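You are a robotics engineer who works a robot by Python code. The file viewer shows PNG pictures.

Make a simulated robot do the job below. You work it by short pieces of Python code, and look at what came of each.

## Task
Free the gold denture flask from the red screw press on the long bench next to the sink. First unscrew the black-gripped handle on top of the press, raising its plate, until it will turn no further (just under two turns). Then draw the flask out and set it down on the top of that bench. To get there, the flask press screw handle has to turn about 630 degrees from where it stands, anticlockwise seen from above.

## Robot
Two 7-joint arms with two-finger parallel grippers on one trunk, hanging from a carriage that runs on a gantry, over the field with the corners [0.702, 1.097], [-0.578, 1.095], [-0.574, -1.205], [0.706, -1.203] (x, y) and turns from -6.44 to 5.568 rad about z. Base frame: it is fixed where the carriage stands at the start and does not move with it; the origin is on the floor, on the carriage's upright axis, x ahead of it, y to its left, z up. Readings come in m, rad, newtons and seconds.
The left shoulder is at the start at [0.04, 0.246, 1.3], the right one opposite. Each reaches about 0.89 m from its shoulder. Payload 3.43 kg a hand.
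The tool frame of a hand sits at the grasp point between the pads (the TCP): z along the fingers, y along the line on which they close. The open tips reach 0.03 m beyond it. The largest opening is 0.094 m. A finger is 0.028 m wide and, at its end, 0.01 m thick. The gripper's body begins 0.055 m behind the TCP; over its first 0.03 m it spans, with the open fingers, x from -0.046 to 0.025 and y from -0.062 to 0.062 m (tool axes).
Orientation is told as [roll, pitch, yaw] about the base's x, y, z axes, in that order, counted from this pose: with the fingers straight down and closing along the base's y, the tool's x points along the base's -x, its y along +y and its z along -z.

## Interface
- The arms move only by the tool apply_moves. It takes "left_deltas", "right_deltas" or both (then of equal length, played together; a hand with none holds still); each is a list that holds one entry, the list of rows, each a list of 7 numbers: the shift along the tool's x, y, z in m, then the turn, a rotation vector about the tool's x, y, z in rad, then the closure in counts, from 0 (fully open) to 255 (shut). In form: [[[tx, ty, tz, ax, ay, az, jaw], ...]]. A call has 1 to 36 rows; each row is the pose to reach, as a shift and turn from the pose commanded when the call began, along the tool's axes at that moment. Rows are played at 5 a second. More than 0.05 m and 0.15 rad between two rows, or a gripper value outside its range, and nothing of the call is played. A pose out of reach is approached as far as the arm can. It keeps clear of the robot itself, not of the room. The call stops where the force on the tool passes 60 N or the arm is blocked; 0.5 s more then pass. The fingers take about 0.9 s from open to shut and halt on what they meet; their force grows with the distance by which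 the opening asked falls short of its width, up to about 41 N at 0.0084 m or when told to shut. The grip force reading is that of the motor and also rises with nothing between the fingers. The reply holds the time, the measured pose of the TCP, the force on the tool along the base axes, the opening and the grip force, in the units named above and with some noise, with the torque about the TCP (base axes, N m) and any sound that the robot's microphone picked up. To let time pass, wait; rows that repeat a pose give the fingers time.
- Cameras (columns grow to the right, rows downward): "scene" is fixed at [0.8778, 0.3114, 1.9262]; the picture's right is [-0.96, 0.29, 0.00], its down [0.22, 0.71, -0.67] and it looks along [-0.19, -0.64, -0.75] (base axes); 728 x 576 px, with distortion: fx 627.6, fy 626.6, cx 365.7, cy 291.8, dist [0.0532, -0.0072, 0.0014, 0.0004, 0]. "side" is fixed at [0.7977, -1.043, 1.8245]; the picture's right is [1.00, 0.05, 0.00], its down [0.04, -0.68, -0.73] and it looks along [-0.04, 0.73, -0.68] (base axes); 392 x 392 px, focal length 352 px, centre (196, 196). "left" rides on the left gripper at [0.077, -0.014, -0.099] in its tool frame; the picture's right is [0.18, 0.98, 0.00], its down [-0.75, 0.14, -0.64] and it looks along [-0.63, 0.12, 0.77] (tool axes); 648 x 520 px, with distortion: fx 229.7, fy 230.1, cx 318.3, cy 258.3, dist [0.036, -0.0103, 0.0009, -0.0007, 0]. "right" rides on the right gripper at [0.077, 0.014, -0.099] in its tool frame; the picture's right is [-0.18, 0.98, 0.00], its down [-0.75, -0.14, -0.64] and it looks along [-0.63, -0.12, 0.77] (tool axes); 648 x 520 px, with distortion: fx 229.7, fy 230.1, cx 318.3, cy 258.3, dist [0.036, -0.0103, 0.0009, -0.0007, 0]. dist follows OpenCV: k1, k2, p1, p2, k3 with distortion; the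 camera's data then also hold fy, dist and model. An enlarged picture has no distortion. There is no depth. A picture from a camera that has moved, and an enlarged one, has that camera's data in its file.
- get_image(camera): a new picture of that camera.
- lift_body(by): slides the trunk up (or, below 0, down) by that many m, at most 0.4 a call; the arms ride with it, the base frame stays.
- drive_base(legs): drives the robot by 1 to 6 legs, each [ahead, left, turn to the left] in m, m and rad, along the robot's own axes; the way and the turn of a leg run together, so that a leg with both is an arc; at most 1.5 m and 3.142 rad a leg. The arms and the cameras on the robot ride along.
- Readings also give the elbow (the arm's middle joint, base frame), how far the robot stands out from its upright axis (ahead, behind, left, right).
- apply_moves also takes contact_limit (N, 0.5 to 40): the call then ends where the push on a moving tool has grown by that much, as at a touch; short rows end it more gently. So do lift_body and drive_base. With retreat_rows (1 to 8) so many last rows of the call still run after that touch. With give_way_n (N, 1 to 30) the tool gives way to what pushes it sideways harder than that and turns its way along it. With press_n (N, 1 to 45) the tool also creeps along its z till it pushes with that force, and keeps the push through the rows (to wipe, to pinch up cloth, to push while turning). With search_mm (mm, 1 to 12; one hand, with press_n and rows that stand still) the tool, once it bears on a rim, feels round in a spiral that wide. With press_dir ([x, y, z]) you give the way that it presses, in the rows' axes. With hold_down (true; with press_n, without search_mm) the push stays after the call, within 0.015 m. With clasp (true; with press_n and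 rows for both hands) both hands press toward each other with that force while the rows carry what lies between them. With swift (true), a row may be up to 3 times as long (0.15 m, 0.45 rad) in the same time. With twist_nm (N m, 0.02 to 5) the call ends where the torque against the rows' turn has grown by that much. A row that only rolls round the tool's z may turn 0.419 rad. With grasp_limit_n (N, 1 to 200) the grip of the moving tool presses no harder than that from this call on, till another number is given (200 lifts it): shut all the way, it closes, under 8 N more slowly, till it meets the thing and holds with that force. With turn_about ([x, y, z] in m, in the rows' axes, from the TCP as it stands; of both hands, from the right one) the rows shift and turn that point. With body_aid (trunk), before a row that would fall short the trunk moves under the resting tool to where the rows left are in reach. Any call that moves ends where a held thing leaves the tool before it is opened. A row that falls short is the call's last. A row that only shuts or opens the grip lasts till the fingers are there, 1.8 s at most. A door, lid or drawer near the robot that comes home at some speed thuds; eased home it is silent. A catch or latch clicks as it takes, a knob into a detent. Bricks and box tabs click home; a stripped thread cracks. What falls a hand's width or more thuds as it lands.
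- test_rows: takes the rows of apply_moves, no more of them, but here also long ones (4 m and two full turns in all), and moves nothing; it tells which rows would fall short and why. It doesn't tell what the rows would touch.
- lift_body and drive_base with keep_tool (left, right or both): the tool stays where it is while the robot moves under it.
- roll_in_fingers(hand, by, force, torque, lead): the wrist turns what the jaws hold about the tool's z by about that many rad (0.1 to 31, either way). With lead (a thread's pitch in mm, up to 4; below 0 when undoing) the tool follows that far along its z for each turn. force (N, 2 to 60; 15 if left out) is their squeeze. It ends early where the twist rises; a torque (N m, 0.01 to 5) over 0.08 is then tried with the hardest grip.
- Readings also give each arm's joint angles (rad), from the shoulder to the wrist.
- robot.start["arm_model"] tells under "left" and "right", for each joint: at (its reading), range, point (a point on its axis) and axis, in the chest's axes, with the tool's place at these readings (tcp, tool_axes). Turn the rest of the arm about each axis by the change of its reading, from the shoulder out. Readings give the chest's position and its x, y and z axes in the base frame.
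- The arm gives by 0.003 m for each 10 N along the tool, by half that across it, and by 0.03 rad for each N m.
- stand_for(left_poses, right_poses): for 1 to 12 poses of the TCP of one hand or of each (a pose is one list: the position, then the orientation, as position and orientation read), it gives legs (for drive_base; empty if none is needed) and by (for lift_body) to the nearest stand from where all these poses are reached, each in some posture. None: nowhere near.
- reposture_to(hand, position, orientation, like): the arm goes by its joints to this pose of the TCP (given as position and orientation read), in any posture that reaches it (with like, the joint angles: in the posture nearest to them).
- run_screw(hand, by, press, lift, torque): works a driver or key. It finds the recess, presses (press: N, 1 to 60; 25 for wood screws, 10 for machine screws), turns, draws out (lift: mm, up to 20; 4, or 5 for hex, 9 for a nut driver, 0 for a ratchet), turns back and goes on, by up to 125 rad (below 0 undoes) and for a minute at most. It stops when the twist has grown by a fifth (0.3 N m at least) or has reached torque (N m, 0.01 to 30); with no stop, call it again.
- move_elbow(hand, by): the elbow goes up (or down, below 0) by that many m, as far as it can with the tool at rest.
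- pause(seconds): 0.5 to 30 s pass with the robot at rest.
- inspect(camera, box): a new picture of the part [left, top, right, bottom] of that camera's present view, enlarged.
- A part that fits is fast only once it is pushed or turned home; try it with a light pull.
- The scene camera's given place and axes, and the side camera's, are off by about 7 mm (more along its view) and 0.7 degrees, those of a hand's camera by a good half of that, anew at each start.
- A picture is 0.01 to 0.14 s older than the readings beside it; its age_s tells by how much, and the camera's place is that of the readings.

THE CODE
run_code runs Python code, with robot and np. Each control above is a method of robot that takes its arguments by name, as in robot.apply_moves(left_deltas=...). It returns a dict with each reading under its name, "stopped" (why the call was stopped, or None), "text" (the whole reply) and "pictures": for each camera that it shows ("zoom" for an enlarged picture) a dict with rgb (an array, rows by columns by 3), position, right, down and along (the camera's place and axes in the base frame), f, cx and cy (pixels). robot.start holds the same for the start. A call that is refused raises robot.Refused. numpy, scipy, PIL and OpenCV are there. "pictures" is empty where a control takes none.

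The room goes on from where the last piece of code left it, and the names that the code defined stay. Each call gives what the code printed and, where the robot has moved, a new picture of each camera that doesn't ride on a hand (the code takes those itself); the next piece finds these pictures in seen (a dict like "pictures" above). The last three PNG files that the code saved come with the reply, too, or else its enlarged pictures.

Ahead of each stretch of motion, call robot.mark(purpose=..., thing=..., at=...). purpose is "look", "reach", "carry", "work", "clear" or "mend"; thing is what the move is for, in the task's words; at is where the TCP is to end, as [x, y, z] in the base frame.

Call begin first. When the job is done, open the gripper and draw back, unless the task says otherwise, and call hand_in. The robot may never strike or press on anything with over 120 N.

Request:
begin()

```text
The code runs in /workdir/runs/start0.
clock: 0.0
left_position: [0.4625, -0.0012, 1.4049]
left_orientation: [0.0, -0.001, -0.001]
left_force: [0.2, -0.4, 0.0]
left_moment: [0.02, -0.01, 0.0]
left_width: 0.0937
left_finger_force: 0.0
left_joint angles: [2.688, -0.209, -2.339, 1.129, -1.459, 1.382, 2.491]
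left_elbow: [0.2057, 0.1525, 1.5871]
right_position: [0.2952, -0.4101, 1.0003]
right_orientation: [0.0, 0.001, 0.001]
right_force: [0.3, 0.5, -1.0]
right_moment: [0.04, -0.02, 0.01]
right_width: 0.094
right_finger_force: 0.1
right_joint angles: [-0.199, 1.756, -0.045, 2.33, -1.267, -0.037, 2.339]
right_elbow: [0.081, -0.5764, 1.3525]
trunk travel left (down, up): [-0.693, 0.088]
robot x, y, heading: [-0.0025, 0.0037, -0.0]
stands out: [0.517, 0.094, 0.314, 0.658]
chest position: [-0.0003, 0.0005, 1.3009]
chest axes: [[1.0, 0.0, 0.0], [0.0, 1.0, 0.0], [0.0, 0.0, 1.0]]
at 0 s; pictures: scene, side
```

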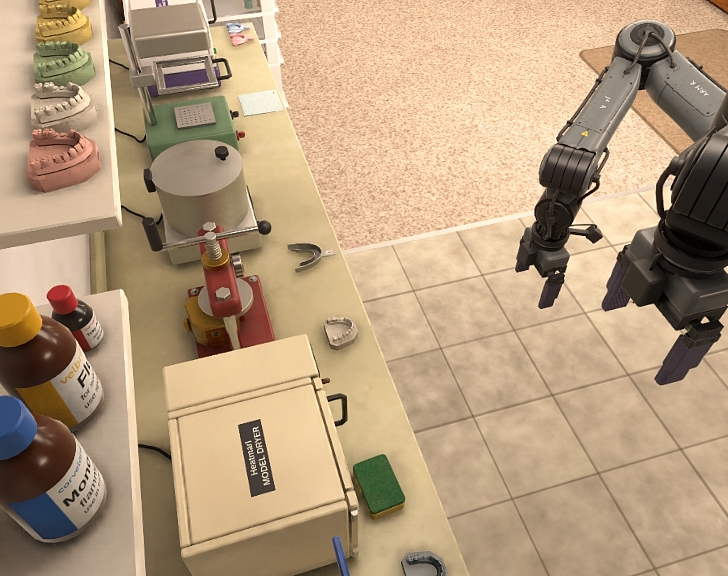

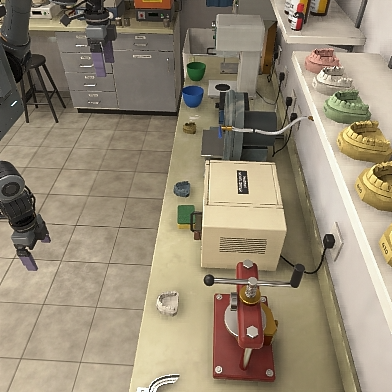

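```python
from PIL import Image
import json
print(robot.start.keys())
print(robot.start['arm_model'])
def save(p,n): Image.fromarray(p['rgb']).save(n)
Z={}
r=robot.inspect(camera='scene',box=[130,195,300,365]); Z['s1']=r['pictures']['zoom']; save(Z['s1'],'s1.png'); print(r['text'])
r=robot.inspect(camera='side',box=[190,250,320,390]); Z['d1']=r['pictures']['zoom']; save(Z['d1'],'d1.png'); print(r['text'])
for k in Z: print({a:b for a,b in Z[k].items() if a!='rgb'},Z[k]['rgb'].shape)
```

```text
dict_keys(['stopped', 'text', 'clock', 'left_position', 'left_orientation', 'left_force', 'left_moment', 'left_width', 'left_finger_force', 'left_joint angles', 'left_elbow', 'right_position', 'right_orientation', 'right_force', 'right_moment', 'right_width', 'right_finger_force', 'right_joint angles', 'right_elbow', 'trunk travel left (down, up)', 'robot x, y, heading', 'stands out', 'chest position', 'chest axes', 'pictures', 'arm_model'])
{'left': {'at': [2.68798, -0.20909, -2.33804, 1.12888, -1.45997, 1.38248, 2.49128], 'range': [[-1.15192, 2.96706], [-0.40143, 2.56563], [-2.56563, 2.56563], [0.03491, 2.51327], [-1.46608, 1.46608], [-2.00713, 2.00713], [-3.00197, 3.00197]], 'point': [[0.04, 0.1732, 0.0], [0.04, 0.2462, 0.0], [0.0836, 0.2251, 0.0894], [0.2027, 0.1539, 0.2842], [0.4021, -0.0478, 0.3092], [0.4632, -0.0014, 0.2946], [0.4633, -0.0014, 0.2396]], 'axis': [[0.0, -1.0, 0.0], [-0.8989, 0.0, 0.4382], [-0.4286, 0.2075, -0.8793], [0.7101, 0.6791, -0.1859], [-0.1486, -0.1136, -0.9824], [-0.6055, 0.7959, -0.0004], [-0.0004, 0.0002, 1.0]], 'slides': [False, False, False, False, False, False, False], 'tcp': [0.4633, -0.0014, 0.1046], 'tool_axes': [[-1.0, -0.0001, -0.0004], [-0.0001, 1.0, -0.0002], [0.0004, -0.0002, -1.0]]}, 'right': {'at': [-0.19897, 1.75528, -0.04573, 2.33071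, -1.26676, -0.03613, 2.33926], 'range': [[-1.15192, 2.96706], [-0.40143, 2.56563], [-2.56563, 2.56563], [0.03491, 2.51327], [-1.46608, 1.46608], [-2.00713, 2.00713], [-3.00197, 3.00197]], 'point': [[0.04, -0.1732, 0.0], [0.04, -0.2462, 0.0], [0.0437, -0.3461, 0.0183], [0.0826, -0.5795, 0.0534], [0.2964, -0.412, -0.0324], [0.2944, -0.41, -0.1105], [0.2944, -0.41, -0.1655]], 'axis': [[0.0, -1.0, 0.0], [-0.9803, 0.0, 0.1976], [0.0362, -0.983, 0.1798], [0.2389, 0.1832, 0.9536], [0.6948, -0.7183, -0.0361], [0.7188, 0.6952, 0.0003], [0.0002, 0.0002, -1.0]], 'slides': [False, False, False, False, False, False, False], 'tcp': [0.2945, -0.4099, -0.3005], 'tool_axes': [[-1.0, -0.0002, -0.0002], [-0.0002, 1.0, 0.0002], [0.0002, 0.0002, -1.0]]}}
3.38 times; it has an f, cx and cy of its own
2.80 times; it has an f, cx and cy of its own
{'position': array([0.8778, 0.3114, 1.9262]), 'right': array([-0.9565,  0.2917,  0.    ]), 'down': array([ 0.2177,  0.7137, -0.6658]), 'along': array([-0.1942, -0.6368, -0.7462]), 'f': 2121.2, 'cx': 870.5, 'cy': 327.4, 'age_s': 0.097} (575, 728, 3)
{'position': array([ 0.7977, -1.043 ,  1.8245]), 'right': array([0.9985, 0.0546, 0.    ]), 'down': array([ 0.0371, -0.6777, -0.7344]), 'along': array([-0.0401,  0.7333, -0.6787]), 'f': 987.1, 'cx': 30.8, 'cy': -151.2, 'age_s': 0.098} (392, 392, 3)
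at 0 s; pictures: s1.png, d1.png
```

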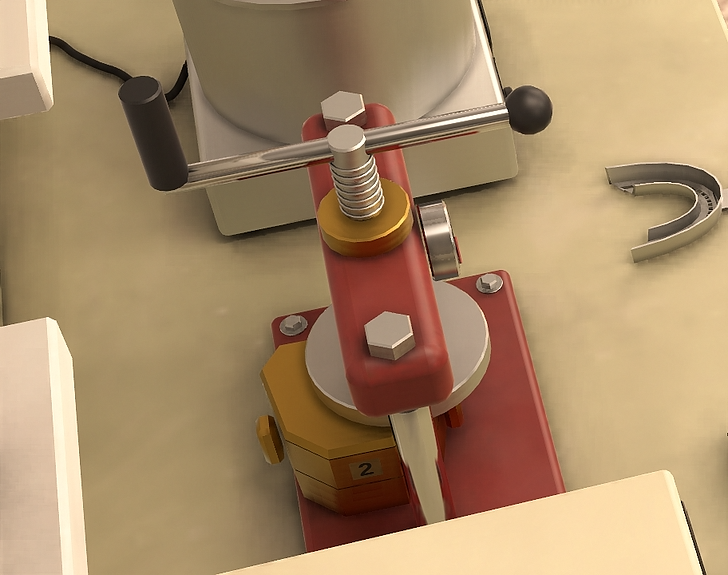

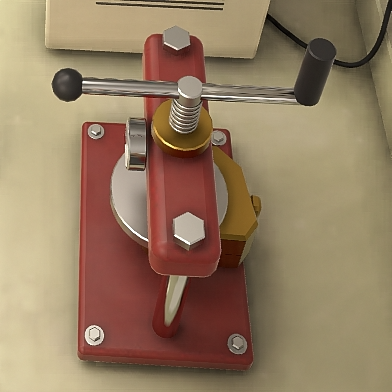

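```python
def ray(p,u,v):
    d=np.array(p['along'])+np.array(p['right'])*(u-p['cx'])/p['f']+np.array(p['down'])*(v-p['cy'])/p.get('fy',p['f'])
    return np.array(p['position']),d/np.linalg.norm(d)
def tri(*rays):
    A=np.zeros((3,3));b=np.zeros(3)
    for o,d in rays:
        M=np.eye(3)-np.outer(d,d);A+=M;b+=M@o
    x=np.linalg.solve(A,b)
    return x,[np.linalg.norm(np.cross(x-o,d)) for o,d in rays]
def onz(p,u,v,z):
    o,d=ray(p,u,v); return o+d*(z-o[2])/d[2]
def proj(p,x):
    v=np.array(x)-p['position']; z=v@p['along']
    return np.array([p['cx']+p['f']*(v@p['right'])/z,p['cy']+p.get('fy',p['f'])*(v@p['down'])/z])
np.set_printoptions(precision=4,suppress=True)
pts={'screwtop':((346,137),(189.5,86)),'ball':((529,109),(67,84)),'griptop':((140,91),(322,48)),
'bolt+y':((388,329),(176.5,37)),'bolt-y':((343,104),(189.5,227)),
'base -y -x':((489,281),(94.5,333)),'base -y +x':((293,323),(237.5,343))}
for k,(a,b) in pts.items():
    print(k,*tri(ray(Z['s1'],*a),ray(Z['d1'],*b)))
r=robot.inspect(camera='scene',box=[170,260,290,355]); Z['s2']=r['pictures']['zoom']; save(Z['s2'],'s2.png')
r=robot.inspect(camera='side',box=[222,285,288,351]); Z['d2']=r['pictures']['zoom']; save(Z['d2'],'d2.png')
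r=robot.get_image(camera='right'); Z['r0']=r['pictures']['right']; save(Z['r0'],'r0.png')
```

```text
screwtop [ 0.9029 -0.5772  1.1369] [np.float64(0.0011354676424310036), np.float64(0.0011354676424309663)]
ball [ 0.8032 -0.577   1.1311] [np.float64(0.0011375240427528193), np.float64(0.0011375240427528)]
griptop [ 0.9978 -0.5767  1.1953] [np.float64(0.0007015165262644855), np.float64(0.0007015165262649368)]
bolt+y [ 0.9032 -0.4856  1.079 ] [np.float64(0.001334254572362466), np.float64(0.0013342545723623572)]
bolt-y [ 0.9029 -0.6693  1.0809] [np.float64(0.0008656058185121059), np.float64(0.000865605818512169)]
base -y -x [ 0.8378 -0.6815  0.8955] [np.float64(0.0020631797238739296), np.float64(0.0020631797238738997)]
base -y +x [ 0.9667 -0.6826  0.8942] [np.float64(0.0022139148406467167), np.float64(0.002213914840646781)]
at 0 s; pictures: s2.png, d2.png, r0.png
```

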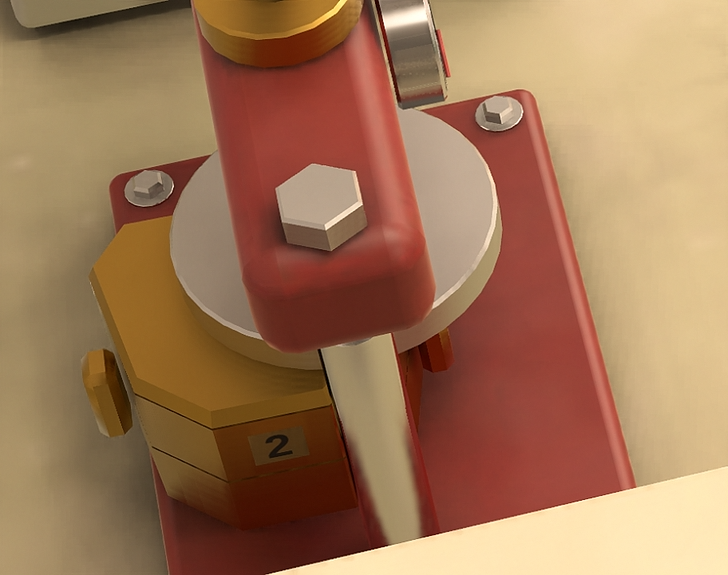

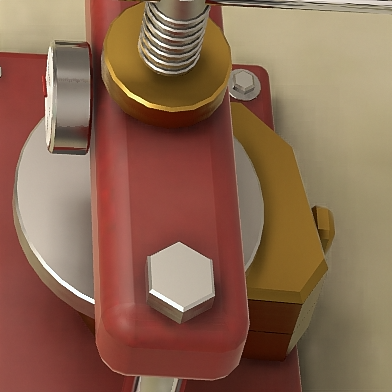

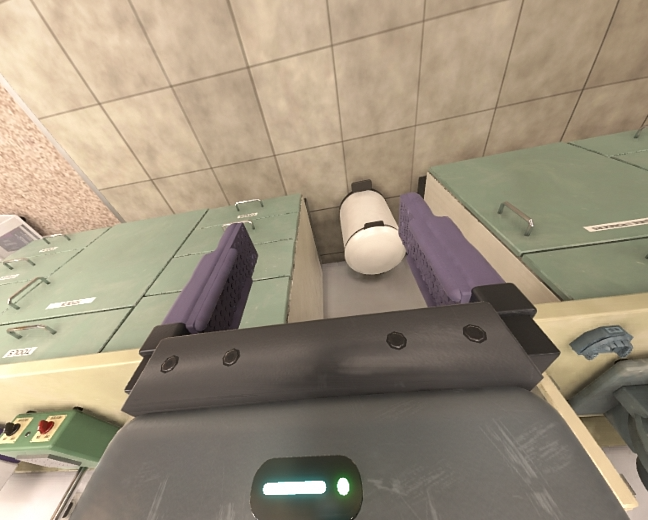

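```python
pts={'c1':((122,225),(303,291)),'c2':((91,272),(326,264)),'c3':((134,386),(291,146)),'lugtop':((97,352),(323,210))}
for k,(a,b) in pts.items():
    print(k,*tri(ray(Z['s2'],*a),ray(Z['d2'],*b)))
r=robot.get_image(camera='left'); Z['l0']=r['pictures']['left']; save(Z['l0'],'l0.png')
r=robot.inspect(camera='scene',box=[0,100,400,420]); Z['s3']=r['pictures']['zoom']; save(Z['s3'],'s3.png')
r=robot.inspect(camera='side',box=[130,130,392,392]); Z['d3']=r['pictures']['zoom']; save(Z['d3'],'d3.png')
```

```text
c1 [ 0.9729 -0.61    0.9529] [np.float64(0.0015210405645445745), np.float64(0.0015210405645442813)]
c2 [ 0.9854 -0.5952  0.949 ] [np.float64(0.0018862796482031169), np.float64(0.0018862796482030904)]
c3 [ 0.9764 -0.5399  0.9501] [np.float64(0.002621976753896893), np.float64(0.0026219767538969443)]
lugtop [ 0.9883 -0.5659  0.9416] [np.float64(0.0017026885001319542), np.float64(0.001702688500132188)]
at 0 s; pictures: l0.png, s3.png, d3.png
```

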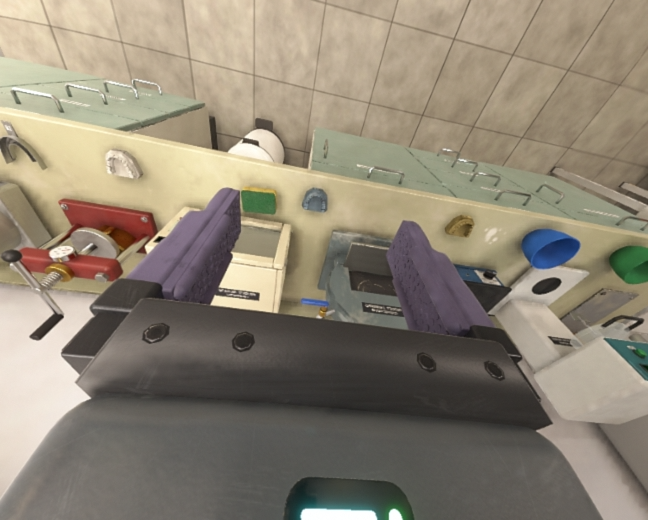

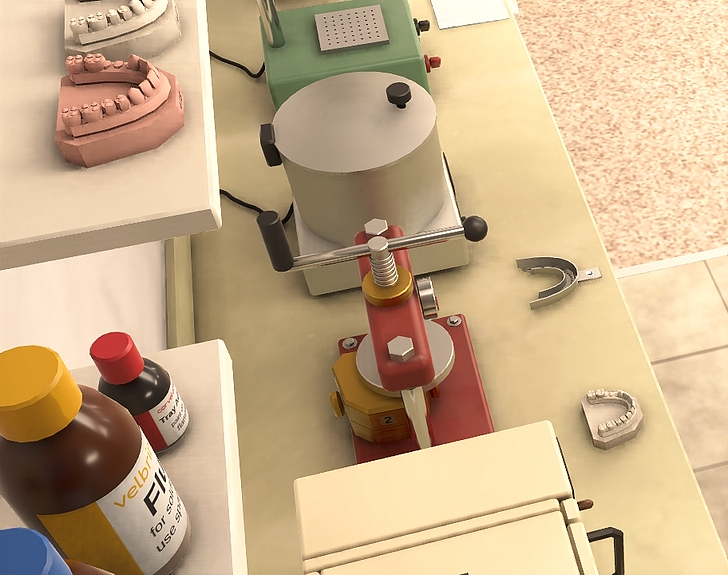

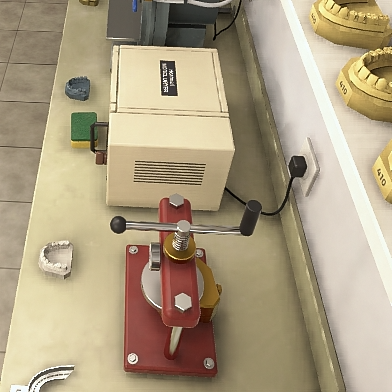

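```python
r=robot.inspect(camera='left',box=[0,180,200,345]); Z['l1']=r['pictures']['zoom']; save(Z['l1'],'l1.png')
r=robot.inspect(camera='side',box=[250,0,392,142]); Z['d4']=r['pictures']['zoom']; save(Z['d4'],'d4.png')
r=robot.inspect(camera='scene',box=[0,100,250,320]); Z['s4']=r['pictures']['zoom']; save(Z['s4'],'s4.png')
```

```text
at 0 s; pictures: l1.png, d4.png, s4.png
```

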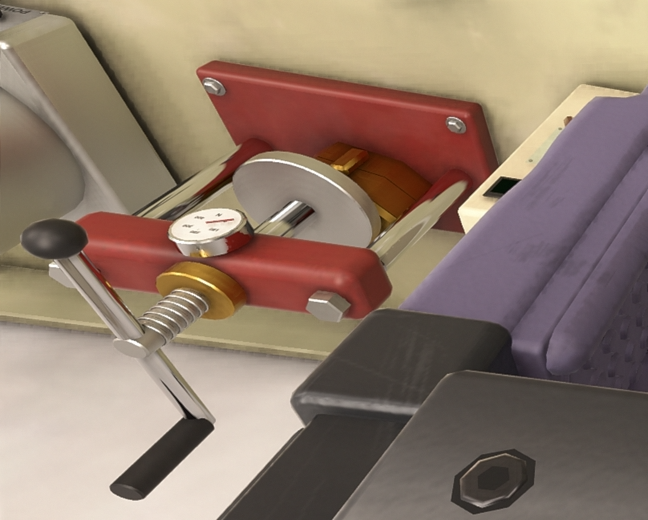

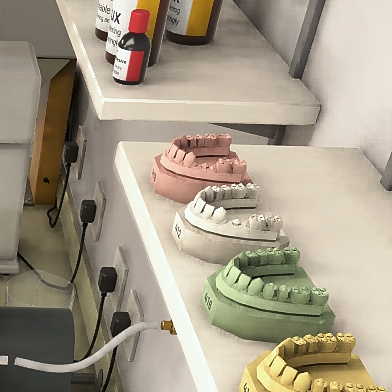

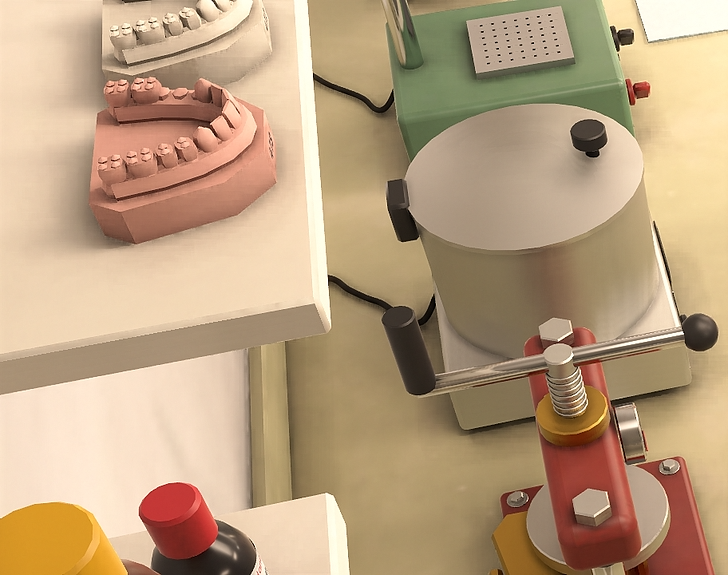

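```python
print('shelf A corner top',tri(ray(Z['s4'],318,303),ray(Z['d4'],121,143)))
print('shelf B corner top',tri(ray(Z['s4'],330,494),ray(Z['d4'],102,99)))
pts={'screwtop':((346,137),(189.5,86),(127,348)),'ball':((529,109),(67,84),(54,238)),'griptop':((140,91),(322,48),(127,492)),
'bolt+y':((388,329),(176.5,37),(324,309)),
'base -y -x':((489,281),(94.5,333),(211,87))}
for k,(a,b,c) in pts.items():
    print(k,*tri(ray(Z['s1'],*a),ray(Z['d1'],*b),ray(Z['l1'],*c)))
print('base +y -x',tri(ray(Z['d1'],96,129),ray(Z['l1'],455,126)))
# dryer top corners
print('dryer -y -x',tri(ray(Z['s3'],553,421),ray(Z['d3'],108,146)))
print('dryer -y +x',tri(ray(Z['s3'],295,480),ray(Z['d3'],234,151)))
print('model',tri(ray(Z['s3'],612,415),ray(Z['d3'],56,258)))
print('tray hole',tri(ray(Z['s3'],590,273),ray(Z['d3'],15,388)))
for z in (0.86,0.87,0.88):
    print(z,'base corner',onz(Z['d1'],79,362,z),onz(Z['d1'],253,373,z),'bench edge',onz(Z['d3'],4,392,z),onz(Z['d3'],62,0,z),onz(Z['s3'],617,272,z),onz(Z['s3'],727,550,z),'back',onz(Z['d3'],322,392,z),onz(Z['s3'],193,300,z))
    print('  dryer bottom',onz(Z['d3'],108,206,z),onz(Z['d3'],219,210,z),'pot base',onz(Z['s3'],310,296,z),onz(Z['s3'],470,264,z))
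```

```text
shelf A corner top (array([ 0.9763, -0.2064,  1.5152]), [np.float64(0.0024082614673248343), np.float64(0.0024082614673244488)])
shelf B corner top (array([ 0.975 , -0.1034,  1.5168]), [np.float64(0.0013843470337108117), np.float64(0.0013843470337109721)])
screwtop [ 0.903  -0.5772  1.1372] [np.float64(0.0010260990847445158), np.float64(0.0012930343977778228), np.float64(0.00041265533809588527)]
ball [ 0.8032 -0.5766  1.1303] [np.float64(0.0014531768556101975), np.float64(0.0011373746509052553), np.float64(0.0008863688894778166)]
griptop [ 0.998  -0.5765  1.1965] [np.float64(0.0007621893067206691), np.float64(0.0015131709154165213), np.float64(0.0015418139559761688)]
bolt+y [ 0.9036 -0.4845  1.0785] [np.float64(0.0015110594522081485), np.float64(0.0017653010286404682), np.float64(0.001513999903061491)]
base -y -x [ 0.8381 -0.68    0.8917] [np.float64(0.004167340366658464), np.float64(0.0021640727051726915), np.float64(0.0036907473332433395)]
base +y -x (array([ 0.8381, -0.4677,  0.8896]), [np.float64(0.0023963519103277794), np.float64(0.00239635191032793)])
dryer -y -x (array([ 0.7783, -0.3571,  1.0662]), [np.float64(0.00013416520408431444), np.float64(0.0001341652040844754)])
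dryer -y +x (array([ 1.0203, -0.358 ,  1.0677]), [np.float64(0.001324315539744828), np.float64(0.001324315539744433)])
model (array([ 0.6852, -0.4922,  0.8777]), [np.float64(0.0028517914330823506), np.float64(0.00285179143308223)])
tray hole (array([ 0.6465, -0.7335,  0.8745]), [np.float64(0.005246989123918707), np.float64(0.005246989123918697)])
0.86 base corner [ 0.8231 -0.6941  0.86  ] [ 0.9821 -0.6949  0.86  ] bench edge [ 0.6214 -0.7354  0.86  ] [0.5901 0.4828 0.86  ] [ 0.6136 -0.7384  0.86  ] [ 0.6149 -0.2893  0.86  ] back [ 1.1555 -0.7062  0.86  ] [ 1.1593 -0.8503  0.86  ]
  dryer bottom [ 0.7803 -0.3483  0.86  ] [ 1.0238 -0.3456  0.86  ] pot base [ 1.0119 -0.813   0.86  ] [ 0.7994 -0.8112  0.86  ]
0.87 base corner [ 0.8229 -0.6977  0.87  ] [ 0.9802 -0.6985  0.87  ] bench edge [ 0.6232 -0.7386  0.87  ] [0.5922 0.467  0.87  ] [ 0.6161 -0.7286  0.87  ] [ 0.6173 -0.2837  0.87  ] back [ 1.1517 -0.7097  0.87  ] [ 1.1566 -0.8394  0.87  ]
  dryer bottom [ 0.7805 -0.3555  0.87  ] [ 1.0215 -0.3529  0.87  ] pot base [ 1.0106 -0.8025  0.87  ] [ 0.8001 -0.8006  0.87  ]
0.88 base corner [ 0.8226 -0.7013  0.88  ] [ 0.9783 -0.7021  0.88  ] bench edge [ 0.625  -0.7418  0.88  ] [0.5944 0.4512 0.88  ] [ 0.6186 -0.7188  0.88  ] [ 0.6198 -0.278   0.88  ] back [ 1.148  -0.7132  0.88  ] [ 1.154  -0.8285  0.88  ]
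  dryer bottom [ 0.7806 -0.3627  0.88  ] [ 1.0191 -0.3601  0.88  ] pot base [ 1.0094 -0.7919  0.88  ] [ 0.8008 -0.7901  0.88  ]
at 0 s; pictures: none, as the robot has not moved
```

```python
for z in (0.947,0.951):
    print(z,[onz(Z['s2'],*p,z)[:2] for p in [(170,217),(122,225),(91,272),(134,386),(211,413),(326,388)]])
    print(z,[onz(Z['d2'],*p,z)[:2] for p in [(247,290),(303,291),(326,264),(291,146),(243,108)]])
r=robot.inspect(camera='left',box=[85,210,150,262]); Z['l2']=r['pictures']['zoom']; save(Z['l2'],'l2.png')
r=robot.inspect(camera='scene',box=[178,285,258,353]); Z['s5']=r['pictures']['zoom']; save(Z['s5'],'s5.png')
r=robot.inspect(camera='side',box=[226,294,286,354]); Z['d5']=r['pictures']['zoom']; Image.fromarray(Z['d5']['rgb']).resize((784,784),Image.LANCZOS).save('d5.png')
```

```text
0.947 [array([ 0.9589, -0.6148]), array([ 0.975 , -0.6159]), array([ 0.9875, -0.5975]), array([ 0.9793, -0.5432]), array([ 0.9564, -0.5243]), array([ 0.9187, -0.5238])]
0.947 [array([ 0.9484, -0.608 ]), array([ 0.9726, -0.6071]), array([ 0.9839, -0.5942]), array([ 0.9743, -0.5382]), array([ 0.954, -0.52 ])]
0.951 [array([ 0.9585, -0.611 ]), array([ 0.9747, -0.6121]), array([ 0.9871, -0.5938]), array([ 0.9789, -0.5397]), array([ 0.9561, -0.5209]), array([ 0.9186, -0.5204])]
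0.951 [array([ 0.9477, -0.6099]), array([ 0.9718, -0.6091]), array([ 0.9831, -0.5962]), array([ 0.9735, -0.5405]), array([ 0.9533, -0.5223])]
at 0 s; pictures: l2.png, s5.png, d5.png
```

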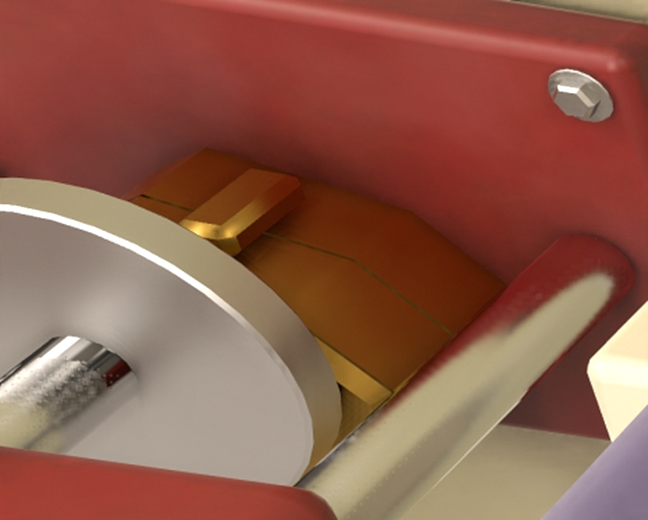

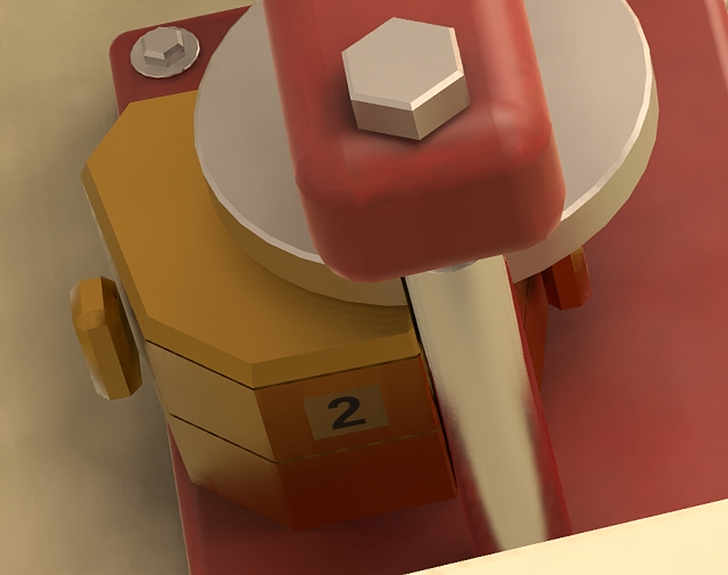

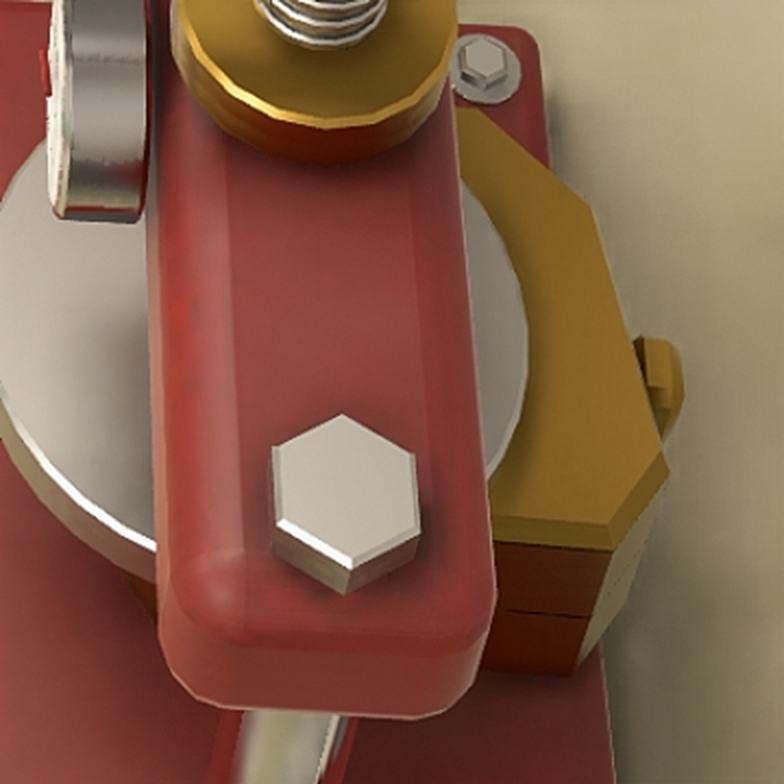

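```python
from scipy.spatial.transform import Rotation as Ro, Slerp
from scipy.optimize import least_squares
R0=np.diag([-1.,1,-1])
def Rof(rpy): return Ro.from_euler('xyz',rpy).as_matrix()@R0
def rpyof(R): return Ro.from_matrix(R@R0.T).as_euler('xyz')
AM=robot.start['arm_model']
def fk(h,q):
    m=AM[h];R=np.eye(3);t=np.zeros(3);P=[]
    for i in range(7):
        a=np.array(m['axis'][i]);a/=np.linalg.norm(a);p=np.array(m['point'][i])
        P.append(R@p+t)
        Ri=Ro.from_rotvec(a*(q[i]-m['at'][i])).as_matrix()
        t=R@(p-Ri@p)+t;R=R@Ri
    return R@np.array(m['tcp'])+t,R@np.array(m['tool_axes']).T,np.array(P)
def ik(h,p,R,q0,w=0.003,wm=0.0):
    rg=np.array(AM[h]['range']);mid=rg.mean(1);hw=(rg[:,1]-rg[:,0])/2
    def f(q):
        pp,RR,_=fk(h,q)
        return np.r_[pp-p,0.3*Ro.from_matrix(RR@R.T).as_rotvec(),w*(q-q0),wm*((q-mid)/hw)**3]
    s=least_squares(f,np.clip(q0,rg[:,0]+1e-3,rg[:,1]-1e-3),bounds=(rg[:,0],rg[:,1]))
    return s.x,np.linalg.norm(s.fun[:6])
def mkrows(p0,Rr0,poses):
    return [[*map(float,Rr0.T@(np.array(p)-p0)),*map(float,Ro.from_matrix(Rr0.T@R).as_rotvec()),float(j)] for p,R,j in poses]
for z in (0.883,0.887):
    print([onz(Z['l2'],*p,z) for p in [(207,148),(408,210)]],[onz(Z['s5'],*p,z) for p in [(190,480),(293,529),(456,497)]],onz(Z['d5'],573/2,675/2,z))
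r=robot.inspect(camera='scene',box=[580,230,728,400]); Z['s6']=r['pictures']['zoom']; save(Z['s6'],'s6.png')
r=robot.inspect(camera='scene',box=[480,160,640,320]); Z['s7']=r['pictures']['zoom']; save(Z['s7'],'s7.png')
r=robot.inspect(camera='scene',box=[130,205,230,275]); Z['s8']=r['pictures']['zoom']; save(Z['s8'],'s8.png')
```

```text
[array([ 0.8858, -0.5897,  0.883 ]), array([ 0.8989, -0.5361,  0.883 ])] [array([ 0.9807, -0.5475,  0.883 ]), array([ 0.9584, -0.5251,  0.883 ]), array([ 0.9189, -0.5232,  0.883 ])] [ 0.9734 -0.6086  0.883 ]
[array([ 0.8826, -0.586 ,  0.887 ]), array([ 0.8956, -0.5328,  0.887 ])] [array([ 0.9803, -0.5442,  0.887 ]), array([ 0.9581, -0.5219,  0.887 ]), array([ 0.9187, -0.52  ,  0.887 ])] [ 0.9726 -0.6104  0.887 ]
at 0 s; pictures: s6.png, s7.png, s8.png
```

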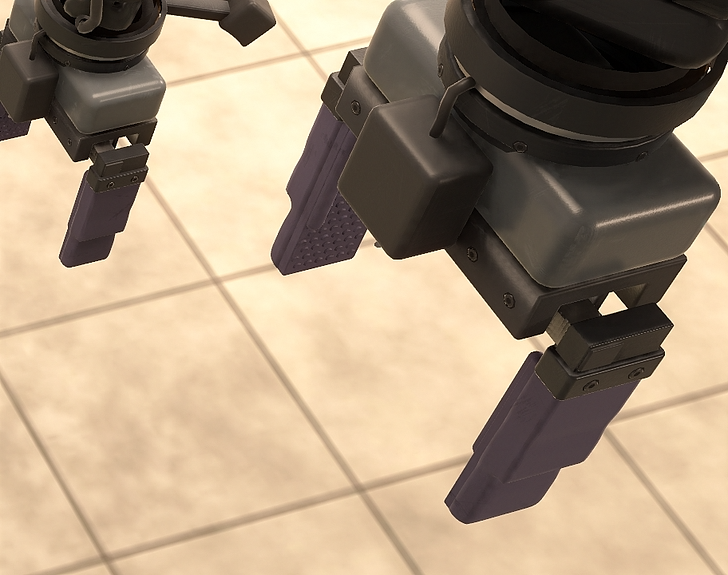

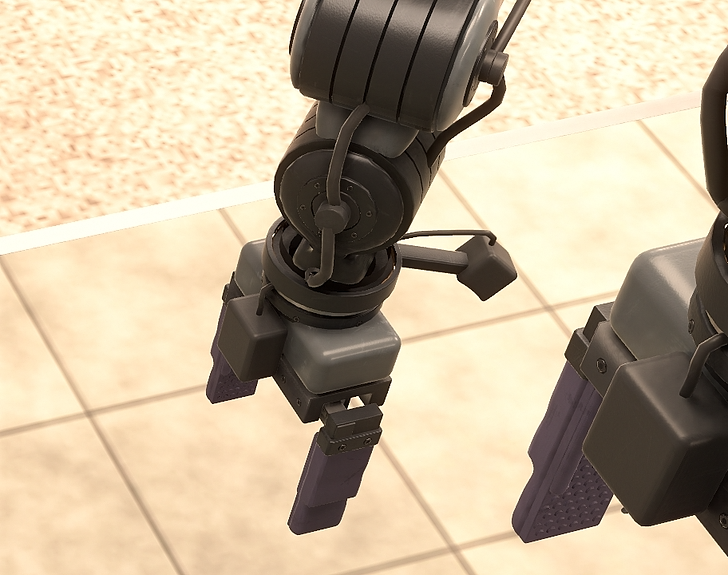

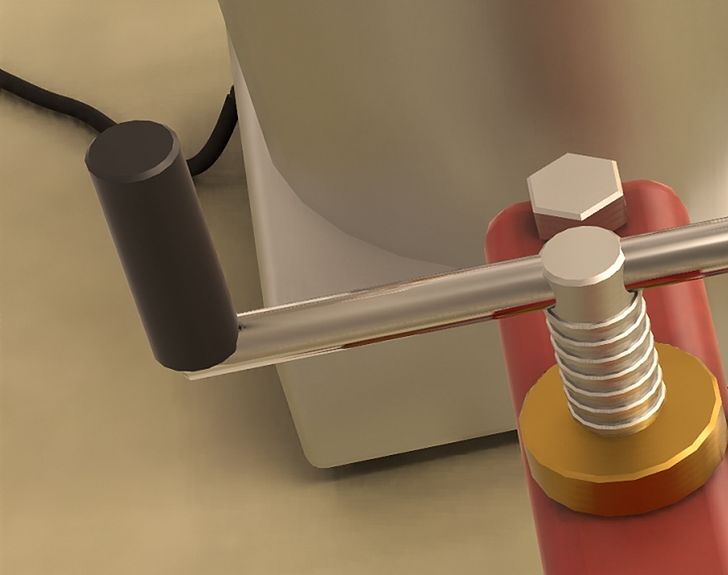

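```python
C=np.array([0.903,-0.577]);RAD=0.095;ZG=1.18
st=robot.start
def margin(h,q):
    rg=np.array(AM[h]['range']);return np.minimum(q-rg[:,0],rg[:,1]-q)
def cp(a,z=ZG): return np.r_[C+RAD*np.array([np.cos(a),np.sin(a)]),z]
for h in('right','left'):
  for bx in (0.28,0.34,0.40,0.46):
    for dy in (0.0,0.12,0.25):
        by=C[1]+(dy if h=='right' else -dy)
        ch=np.array([bx,by,1.36]);q=np.array(st[h+'_joint angles']);Q=[];E=[];EL=[]
        p0,_,_=fk(h,q)
        for s in np.linspace(0,1,6): q,e=ik(h,p0+(cp(0)-ch-p0)*s,Rof([0,0,0]),q,wm=0.003)
        for a in np.radians(np.arange(0,361,30)):
            q,e=ik(h,cp(a)-ch,Rof([0,0,0]),q,wm=0.003);Q.append(q);E.append(e);EL.append(fk(h,q)[2][3]+ch)
        Q=np.array(Q)
        print(h,bx,dy,'err %.4f'%max(E),'min',Q.min(0).round(2),'max',Q.max(0).round(2),np.max(EL,0).round(2))
```

```text
right 0.28 0.0 err 0.2408 min [-1.15  2.57  1.17  1.57 -1.22  0.24  2.62] max [-1.15  2.57  1.3   1.91 -0.92  0.3   2.98] [ 0.6  -0.98  1.47]
right 0.28 0.12 err 0.1681 min [-1.15  2.57  1.11  1.39 -1.36  0.28  2.4 ] max [-1.15  2.57  1.27  1.8  -1.05  0.35  2.82] [ 0.6  -0.86  1.47]
right 0.28 0.25 err 0.1105 min [-1.15  2.53  0.73  1.13 -1.4   0.33  2.07] max [-0.91  2.57  1.2   1.66 -1.16  0.57  2.58] [ 0.6  -0.73  1.52]
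right 0.34 0.0 err 0.2145 min [-1.15  2.57  1.21  1.65 -1.28  0.25  2.7 ] max [-1.15  2.57  1.34  1.99 -0.97  0.3   3.  ] [ 0.66 -0.98  1.48]
right 0.34 0.12 err 0.1371 min [-1.15  2.57  1.14  1.47 -1.42  0.28  2.46] max [-1.09  2.57  1.32  1.93 -1.12  0.37  2.95] [ 0.66 -0.86  1.49]
right 0.34 0.25 err 0.0715 min [-1.15  2.42  0.64  1.17 -1.4   0.32  2.11] max [-0.79  2.57  1.24  1.94 -1.11  0.59  2.77] [ 0.66 -0.73  1.53]
right 0.4 0.0 err 0.1922 min [-1.15  2.57  1.25  1.75 -1.32  0.25  2.79] max [-1.15  2.57  1.37  2.06 -1.01  0.33  3.  ] [ 0.72 -0.98  1.48]
right 0.4 0.12 err 0.1106 min [-1.15  2.53  0.93  1.58 -1.4   0.28  2.54] max [-0.88  2.57  1.36  2.08 -1.16  0.44  3.  ] [ 0.72 -0.86  1.53]
right 0.4 0.25 err 0.0348 min [-1.15  2.33  0.59  1.32 -1.39  0.32  2.25] max [-0.66  2.57  1.26  2.17 -1.1   0.57  2.92] [ 0.72 -0.73  1.54]
right 0.46 0.0 err 0.1789 min [-1.15  2.57  1.29  1.86 -1.36  0.26  2.89] max [-1.15  2.57  1.39  2.13 -1.05  0.38  3.  ] [ 0.78 -0.98  1.48]
right 0.46 0.12 err 0.0887 min [-1.15  2.39  0.91  1.7  -1.46  0.29  2.68] max [-0.85  2.57  1.39  2.24 -1.16  0.43  3.  ] [ 0.78 -0.86  1.53]
right 0.46 0.25 err 0.0060 min [-1.15  2.2   0.53  1.62 -1.47  0.31  2.49] max [-0.53  2.57  1.36  2.38 -1.09  0.52  3.  ] [ 0.78 -0.73  1.54]
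left 0.28 0.0 err 0.0542 min [ 1.85 -0.4  -2.57  0.49 -1.25  0.54  2.42] max [ 2.05  0.14 -2.03  1.41 -0.8   1.05  3.  ] [ 0.64 -0.31  1.5 ]
left 0.28 0.12 err 0.0309 min [ 1.85 -0.28 -2.57  0.5  -1.23  0.48  2.23] max [ 2.11  0.41 -2.08  1.59 -1.1   1.05  2.8 ] [ 0.65 -0.34  1.51]
left 0.28 0.25 err 0.0250 min [ 1.84 -0.03 -2.57  0.48 -1.27  0.45  1.99] max [ 2.16  0.65 -2.17  1.66 -1.17  0.99  2.62] [ 0.65 -0.39  1.51]
left 0.34 0.0 err 0.0143 min [ 1.9  -0.4  -2.57  0.57 -1.43  0.34  2.53] max [ 2.09  0.26 -1.76  1.69 -0.82  1.08  3.  ] [ 0.7  -0.27  1.51]
left 0.34 0.12 err 0.0002 min [ 1.95 -0.12 -2.43  0.77 -1.23  0.42  2.38] max [ 2.16  0.53 -2.02  1.85 -1.2   0.88  2.98] [ 0.7  -0.3   1.52]
left 0.34 0.25 err 0.0001 min [ 1.97  0.18 -2.41  0.87 -1.3   0.39  2.15] max [ 2.24  0.79 -2.13  1.92 -1.22  0.78  2.76] [ 0.7  -0.36  1.51]
left 0.4 0.0 err 0.0370 min [ 1.89 -0.27 -2.21  0.85 -1.47  0.33  2.65] max [ 2.1   0.38 -1.7   1.83 -1.21  0.77  3.  ] [ 0.76 -0.23  1.51]
left 0.4 0.12 err 0.0177 min [ 1.9   0.1  -2.2   1.21 -1.47  0.31  2.56] max [ 2.2   0.64 -1.71  2.08 -1.22  0.61  3.  ] [ 0.76 -0.27  1.52]
left 0.4 0.25 err 0.0001 min [ 2.08  0.37 -2.3   1.3  -1.33  0.35  2.31] max [ 2.31  0.92 -2.09  2.16 -1.21  0.57  2.91] [ 0.73 -0.33  1.52]
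left 0.46 0.0 err 0.0758 min [ 1.89 -0.13 -2.06  1.23 -1.47  0.32  2.85] max [ 2.1   0.46 -1.67  1.96 -1.21  0.57  3.  ] [ 0.82 -0.21  1.52]
left 0.46 0.12 err 0.0547 min [ 1.9   0.21 -2.15  1.53 -1.47  0.32  2.72] max [ 2.25  0.76 -1.67  2.24 -1.2   0.51  3.  ] [ 0.82 -0.24  1.52]
left 0.46 0.25 err 0.0060 min [ 1.97  0.51 -2.29  1.62 -1.47  0.3   2.42] max [ 2.39  1.05 -1.76  2.38 -1.23  0.47  3.  ] [ 0.77 -0.3   1.51]
at 0 s; pictures: none, as the robot has not moved
```

```python
def test(h,poses,off=(0,0,0),state=None):
    s=state or st
    p0=np.array(s[h+'_position']);Rr=Rof(s[h+'_orientation'])
    rows=mkrows(p0,Rr,[(np.array(p)-off,R,0) for p,R in poses])
    try: return robot.test_rows(**{h+'_deltas':[rows]})
    except robot.Refused as e: return {'text':'REFUSED '+str(e)}
for h,bx,by in [('right',0.36,-0.2),('right',0.40,-0.1),('right',0.44,-0.25),('left',0.34,-0.75),('left',0.38,-0.85)]:
    poses=[(cp(0,1.26),Rof([0,0,0]))]+[(cp(a),Rof([0,0,0])) for a in np.radians(np.arange(0,361,20))]
    r=test(h,poses,(bx,by,0.06));print(h,bx,by,r['text'])
print(r.keys())
P=[[*cp(a),0,0,0] for a in np.radians(np.arange(0,360,45))]
print(robot.stand_for(left_poses=P)['text']);print(robot.stand_for(right_poses=P)['text'])
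```

```text
right 0.36 -0.2 right hand would fall short: row 1, 2, 3, 4, 19, 20 (row 1: joint 2, 5 at its end (1 is at the shoulder); short by 0.047 m and 0.0 rad; another posture of the arm reaches the last pose; with body_aid the robot looks for a place from which the rows are in reach)
right 0.4 -0.1 right hand would fall short: row 1 (row 1: joint 2, 5 at its end (1 is at the shoulder); short by 0.009 m and 0.0 rad; another posture of the arm reaches the last pose; with body_aid the robot looks for a place from which the rows are in reach)
right 0.44 -0.25 every row is in reach
left 0.34 -0.75 every row is in reach
left 0.38 -0.85 every row is in reach
dict_keys(['stopped', 'text', 'every row is in reach', 'pictures'])
legs: [[0.45, -0.6, 0.0]]
by: 0.0
legs: [[0.45, -0.15, 0.0]]
by: 0.0
at 0 s; pictures: scene, side
```

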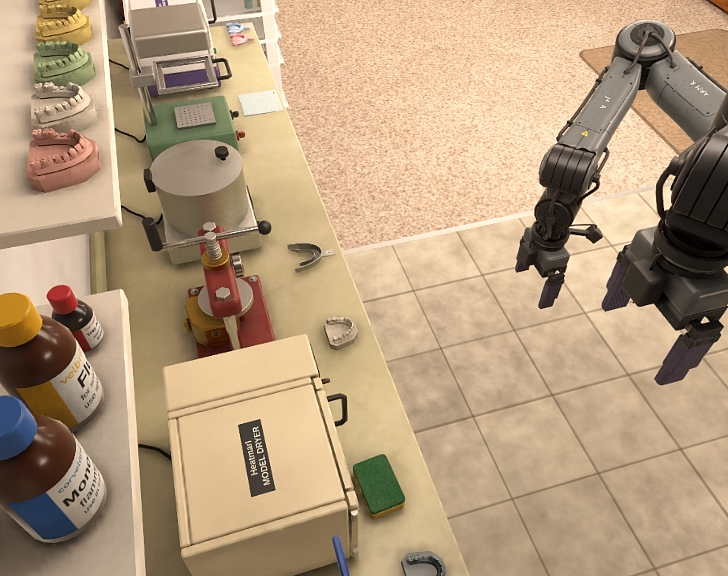

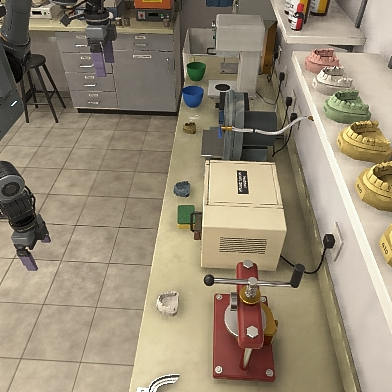

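```python
def Rfront(tilt,yaw=0.0):
    t=np.radians(tilt);z=np.array([np.cos(t),0,-np.sin(t)]);x=np.array([np.sin(t),0,np.cos(t)])
    return Ro.from_euler('z',np.radians(yaw)).as_matrix()@np.c_[x,np.cross(z,x),z]
def Ry(d): return Rof([0,0,np.radians(d)])
def swing(s,tilt,yaw,sg):
    # from fingers-down to fingers-forward with camera on top
    return Ro.from_euler('z',np.radians(yaw)*s).as_matrix()@Ro.from_euler('y',-np.radians(90-tilt)*s).as_matrix()@Ro.from_euler('z',sg*np.pi*s).as_matrix()@R0
print(np.abs(swing(1,15,0,1)-Rfront(15)).max())
for bx,by,dz in [(0.36,-0.70,0),(0.36,-0.62,0),(0.38,-0.66,0),(0.40,-0.60,0),(0.38,-0.55,0),(0.34,-0.75,0),(0.36,-0.66,0.05)]:
    off=np.array([bx,by,dz])
    poses=[(np.array([0.90,-0.577,1.23]),Ry(-20))]+[(cp(a,1.19),Ry(-30)) for a in np.radians(np.arange(0,631,30))]
    print(bx,by,dz,'L',test('left',poses,off)['text'])
    p0=np.array(st['right_position'])+off;p1=np.array([0.74,-0.566,0.97])
    poses=[(p0+(p1-p0)*s,swing(s,15,0,1)) for s in np.linspace(0.125,1,8)]+[(np.array(p),Rfront(15)) for p in [(0.8,-0.566,0.94),(0.855,-0.566,0.935),(0.895,-0.566,0.935),(0.78,-0.57,0.94),(0.72,-0.6,0.94),(0.66,-0.61,0.925)]]
    print('   R',test('right',poses,off)['text'])
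```

```text
1.2246467991473532e-16
0.36 -0.7 0 L every row is in reach
   R right hand would fall short: row 2, 3, 4, 5, 6, 7, 8, 9, 10, 11, 12, 13, 14 (row 2: joint 4 at its end (1 is at the shoulder); short by 0.059 m and 0.349 rad; another posture of the arm reaches the last pose; with body_aid the robot looks for a place from which the rows are in reach)
0.36 -0.62 0 L every row is in reach
   R right hand would fall short: row 2, 3, 4, 5, 6, 7, 8, 9, 10, 11, 12, 13, 14 (row 2: joint 4 at its end (1 is at the shoulder); short by 0.043 m and 0.297 rad; another posture of the arm reaches the last pose; with body_aid the robot looks for a place from which the rows are in reach)
0.38 -0.66 0 L every row is in reach
   R right hand would fall short: row 2, 3, 4, 5, 6, 7, 8, 9, 10, 11, 12, 13, 14 (row 2: joint 4 at its end (1 is at the shoulder); short by 0.055 m and 0.367 rad; another posture of the arm reaches the last pose; with body_aid the robot looks for a place from which the rows are in reach)
0.4 -0.6 0 L every row is in reach
   R right hand would fall short: row 2, 3, 4, 5, 6, 7, 8, 9, 10, 11, 12, 13, 14 (row 2: joint 4 at its end (1 is at the shoulder); short by 0.047 m and 0.349 rad; another posture of the arm reaches the last pose; with body_aid the robot looks for a place from which the rows are in reach)
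0.38 -0.55 0 L left hand would fall short: row 12, 13 (row 12: the arm would meet the robot's body; short by 0.041 m and 0.0 rad; another posture of the arm reaches the last pose; with body_aid the robot looks for a place from which the rows are in reach)
   R right hand would fall short: row 2, 3, 4, 5, 6, 7, 8, 9, 10, 11, 12, 13, 14 (row 2: joint 4 at its end (1 is at the shoulder); short by 0.033 m and 0.279 rad; another posture of the arm reaches the last pose; with body_aid the robot looks for a place from which the rows are in reach)
0.34 -0.75 0 L every row is in reach
   R right hand would fall short: row 2, 3, 4, 5, 6, 7, 8, 9, 10, 11, 12, 13, 14 (row 2: joint 4 at its end (1 is at the shoulder); short by 0.063 m and 0.349 rad; no clear posture reaches the last pose from here; it does with the tool turned by [0.07, 0.0, 0.244] rad about the base axes; with body_aid the robot looks for a place from which the rows are in reach)
0.36 -0.66 0.05 L every row is in reach
   R right hand would fall short: row 2, 3, 4, 5, 6, 7, 8, 9, 10, 11, 12, 13, 14 (row 2: joint 1, 4 at its end (1 is at the shoulder); short by 0.036 m and 0.244 rad; another posture of the arm reaches the last pose; with body_aid the robot looks for a place from which the rows are in reach)
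at 0 s; pictures: scene, side
```

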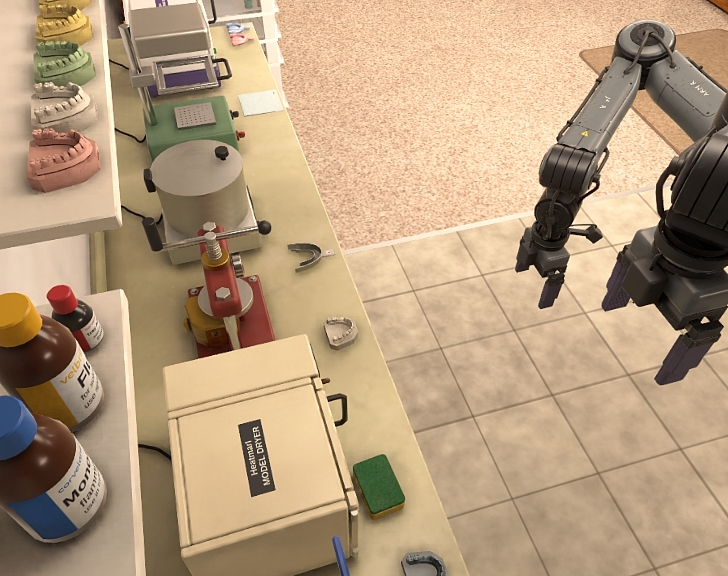

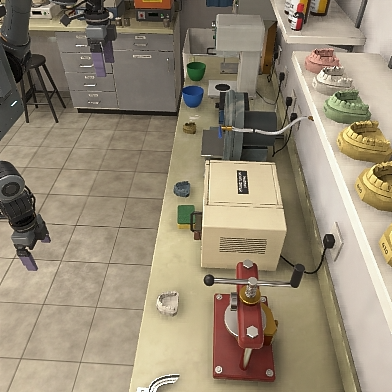

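```python
for bx,by,dz in [(0.15,-0.45,0),(0.15,-0.55,0),(0.2,-0.5,0),(0.15,-0.45,-0.1),(0.1,-0.5,-0.1),(0.15,-0.6,-0.1),(0.2,-0.4,0),(0.25,-0.4,0)]:
    off=np.array([bx,by,dz])
    p0=np.array(st['right_position'])+off;p1=np.array([0.74,-0.566,0.97])
    poses=[(p0+(p1-p0)*s,swing(s,15,0,1)) for s in np.linspace(0.125,1,8)]+[(np.array(p),Rfront(15)) for p in [(0.8,-0.566,0.94),(0.855,-0.566,0.935),(0.895,-0.566,0.935),(0.78,-0.57,0.94),(0.72,-0.6,0.94),(0.66,-0.61,0.925)]]
    print(bx,by,dz,'   R',test('right',poses,off)['text'])
```

```text
0.15 -0.45 0    R right hand would fall short: row 6, 7, 8, 9, 10, 11, 12, 13, 14 (row 6: joint 1, 2 at its end (1 is at the shoulder); short by 0.035 m and 0.297 rad; another posture of the arm reaches the last pose; with body_aid the robot looks for a place from which the rows are in reach)
0.15 -0.55 0    R right hand would fall short: row 5, 6, 7, 8, 9, 10, 11, 12, 13, 14 (row 5: joint 1, 2 at its end (1 is at the shoulder); short by 0.044 m and 0.314 rad; another posture of the arm reaches the last pose; with body_aid the robot looks for a place from which the rows are in reach)
0.2 -0.5 0    R right hand would fall short: row 5, 6, 7, 8, 9, 10, 11, 12, 13, 14 (row 5: joint 1, 2 at its end (1 is at the shoulder); short by 0.016 m and 0.122 rad; another posture of the arm reaches the last pose; with body_aid the robot looks for a place from which the rows are in reach)
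0.15 -0.45 -0.1    R right hand would fall short: row 7, 8, 9, 10, 11, 12, 13, 14 (row 7: joint 1, 2 at its end (1 is at the shoulder); short by 0.037 m and 0.332 rad; another posture of the arm reaches the last pose; with body_aid the robot looks for a place from which the rows are in reach)
0.1 -0.5 -0.1    R right hand would fall short: row 6, 7, 8, 9, 10, 11, 12, 13, 14 (row 6: joint 1, 2 at its end (1 is at the shoulder); short by 0.029 m and 0.209 rad; another posture of the arm reaches the last pose; with body_aid the robot looks for a place from which the rows are in reach)
0.15 -0.6 -0.1    R right hand would fall short: row 5, 6, 7, 8, 9, 10, 11, 12, 13, 14 (row 5: joint 1, 2 at its end (1 is at the shoulder); short by 0.046 m and 0.279 rad; another posture of the arm reaches the last pose; with body_aid the robot looks for a place from which the rows are in reach)
0.2 -0.4 0    R right hand would fall short: row 7, 8, 9, 10, 11, 12, 13, 14 (row 7: joint 1, 2 at its end (1 is at the shoulder); short by 0.043 m and 0.454 rad; another posture of the arm reaches the last pose; with body_aid the robot looks for a place from which the rows are in reach)
0.25 -0.4 0    R right hand would fall short: row 6, 7, 8, 9, 10, 11, 12, 13, 14 (row 6: joint 1, 2 at its end (1 is at the shoulder); short by 0.004 m and 0.035 rad; another posture of the arm reaches the last pose; with body_aid the robot looks for a place from which the rows are in reach)
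at 0 s; pictures: scene, side
```

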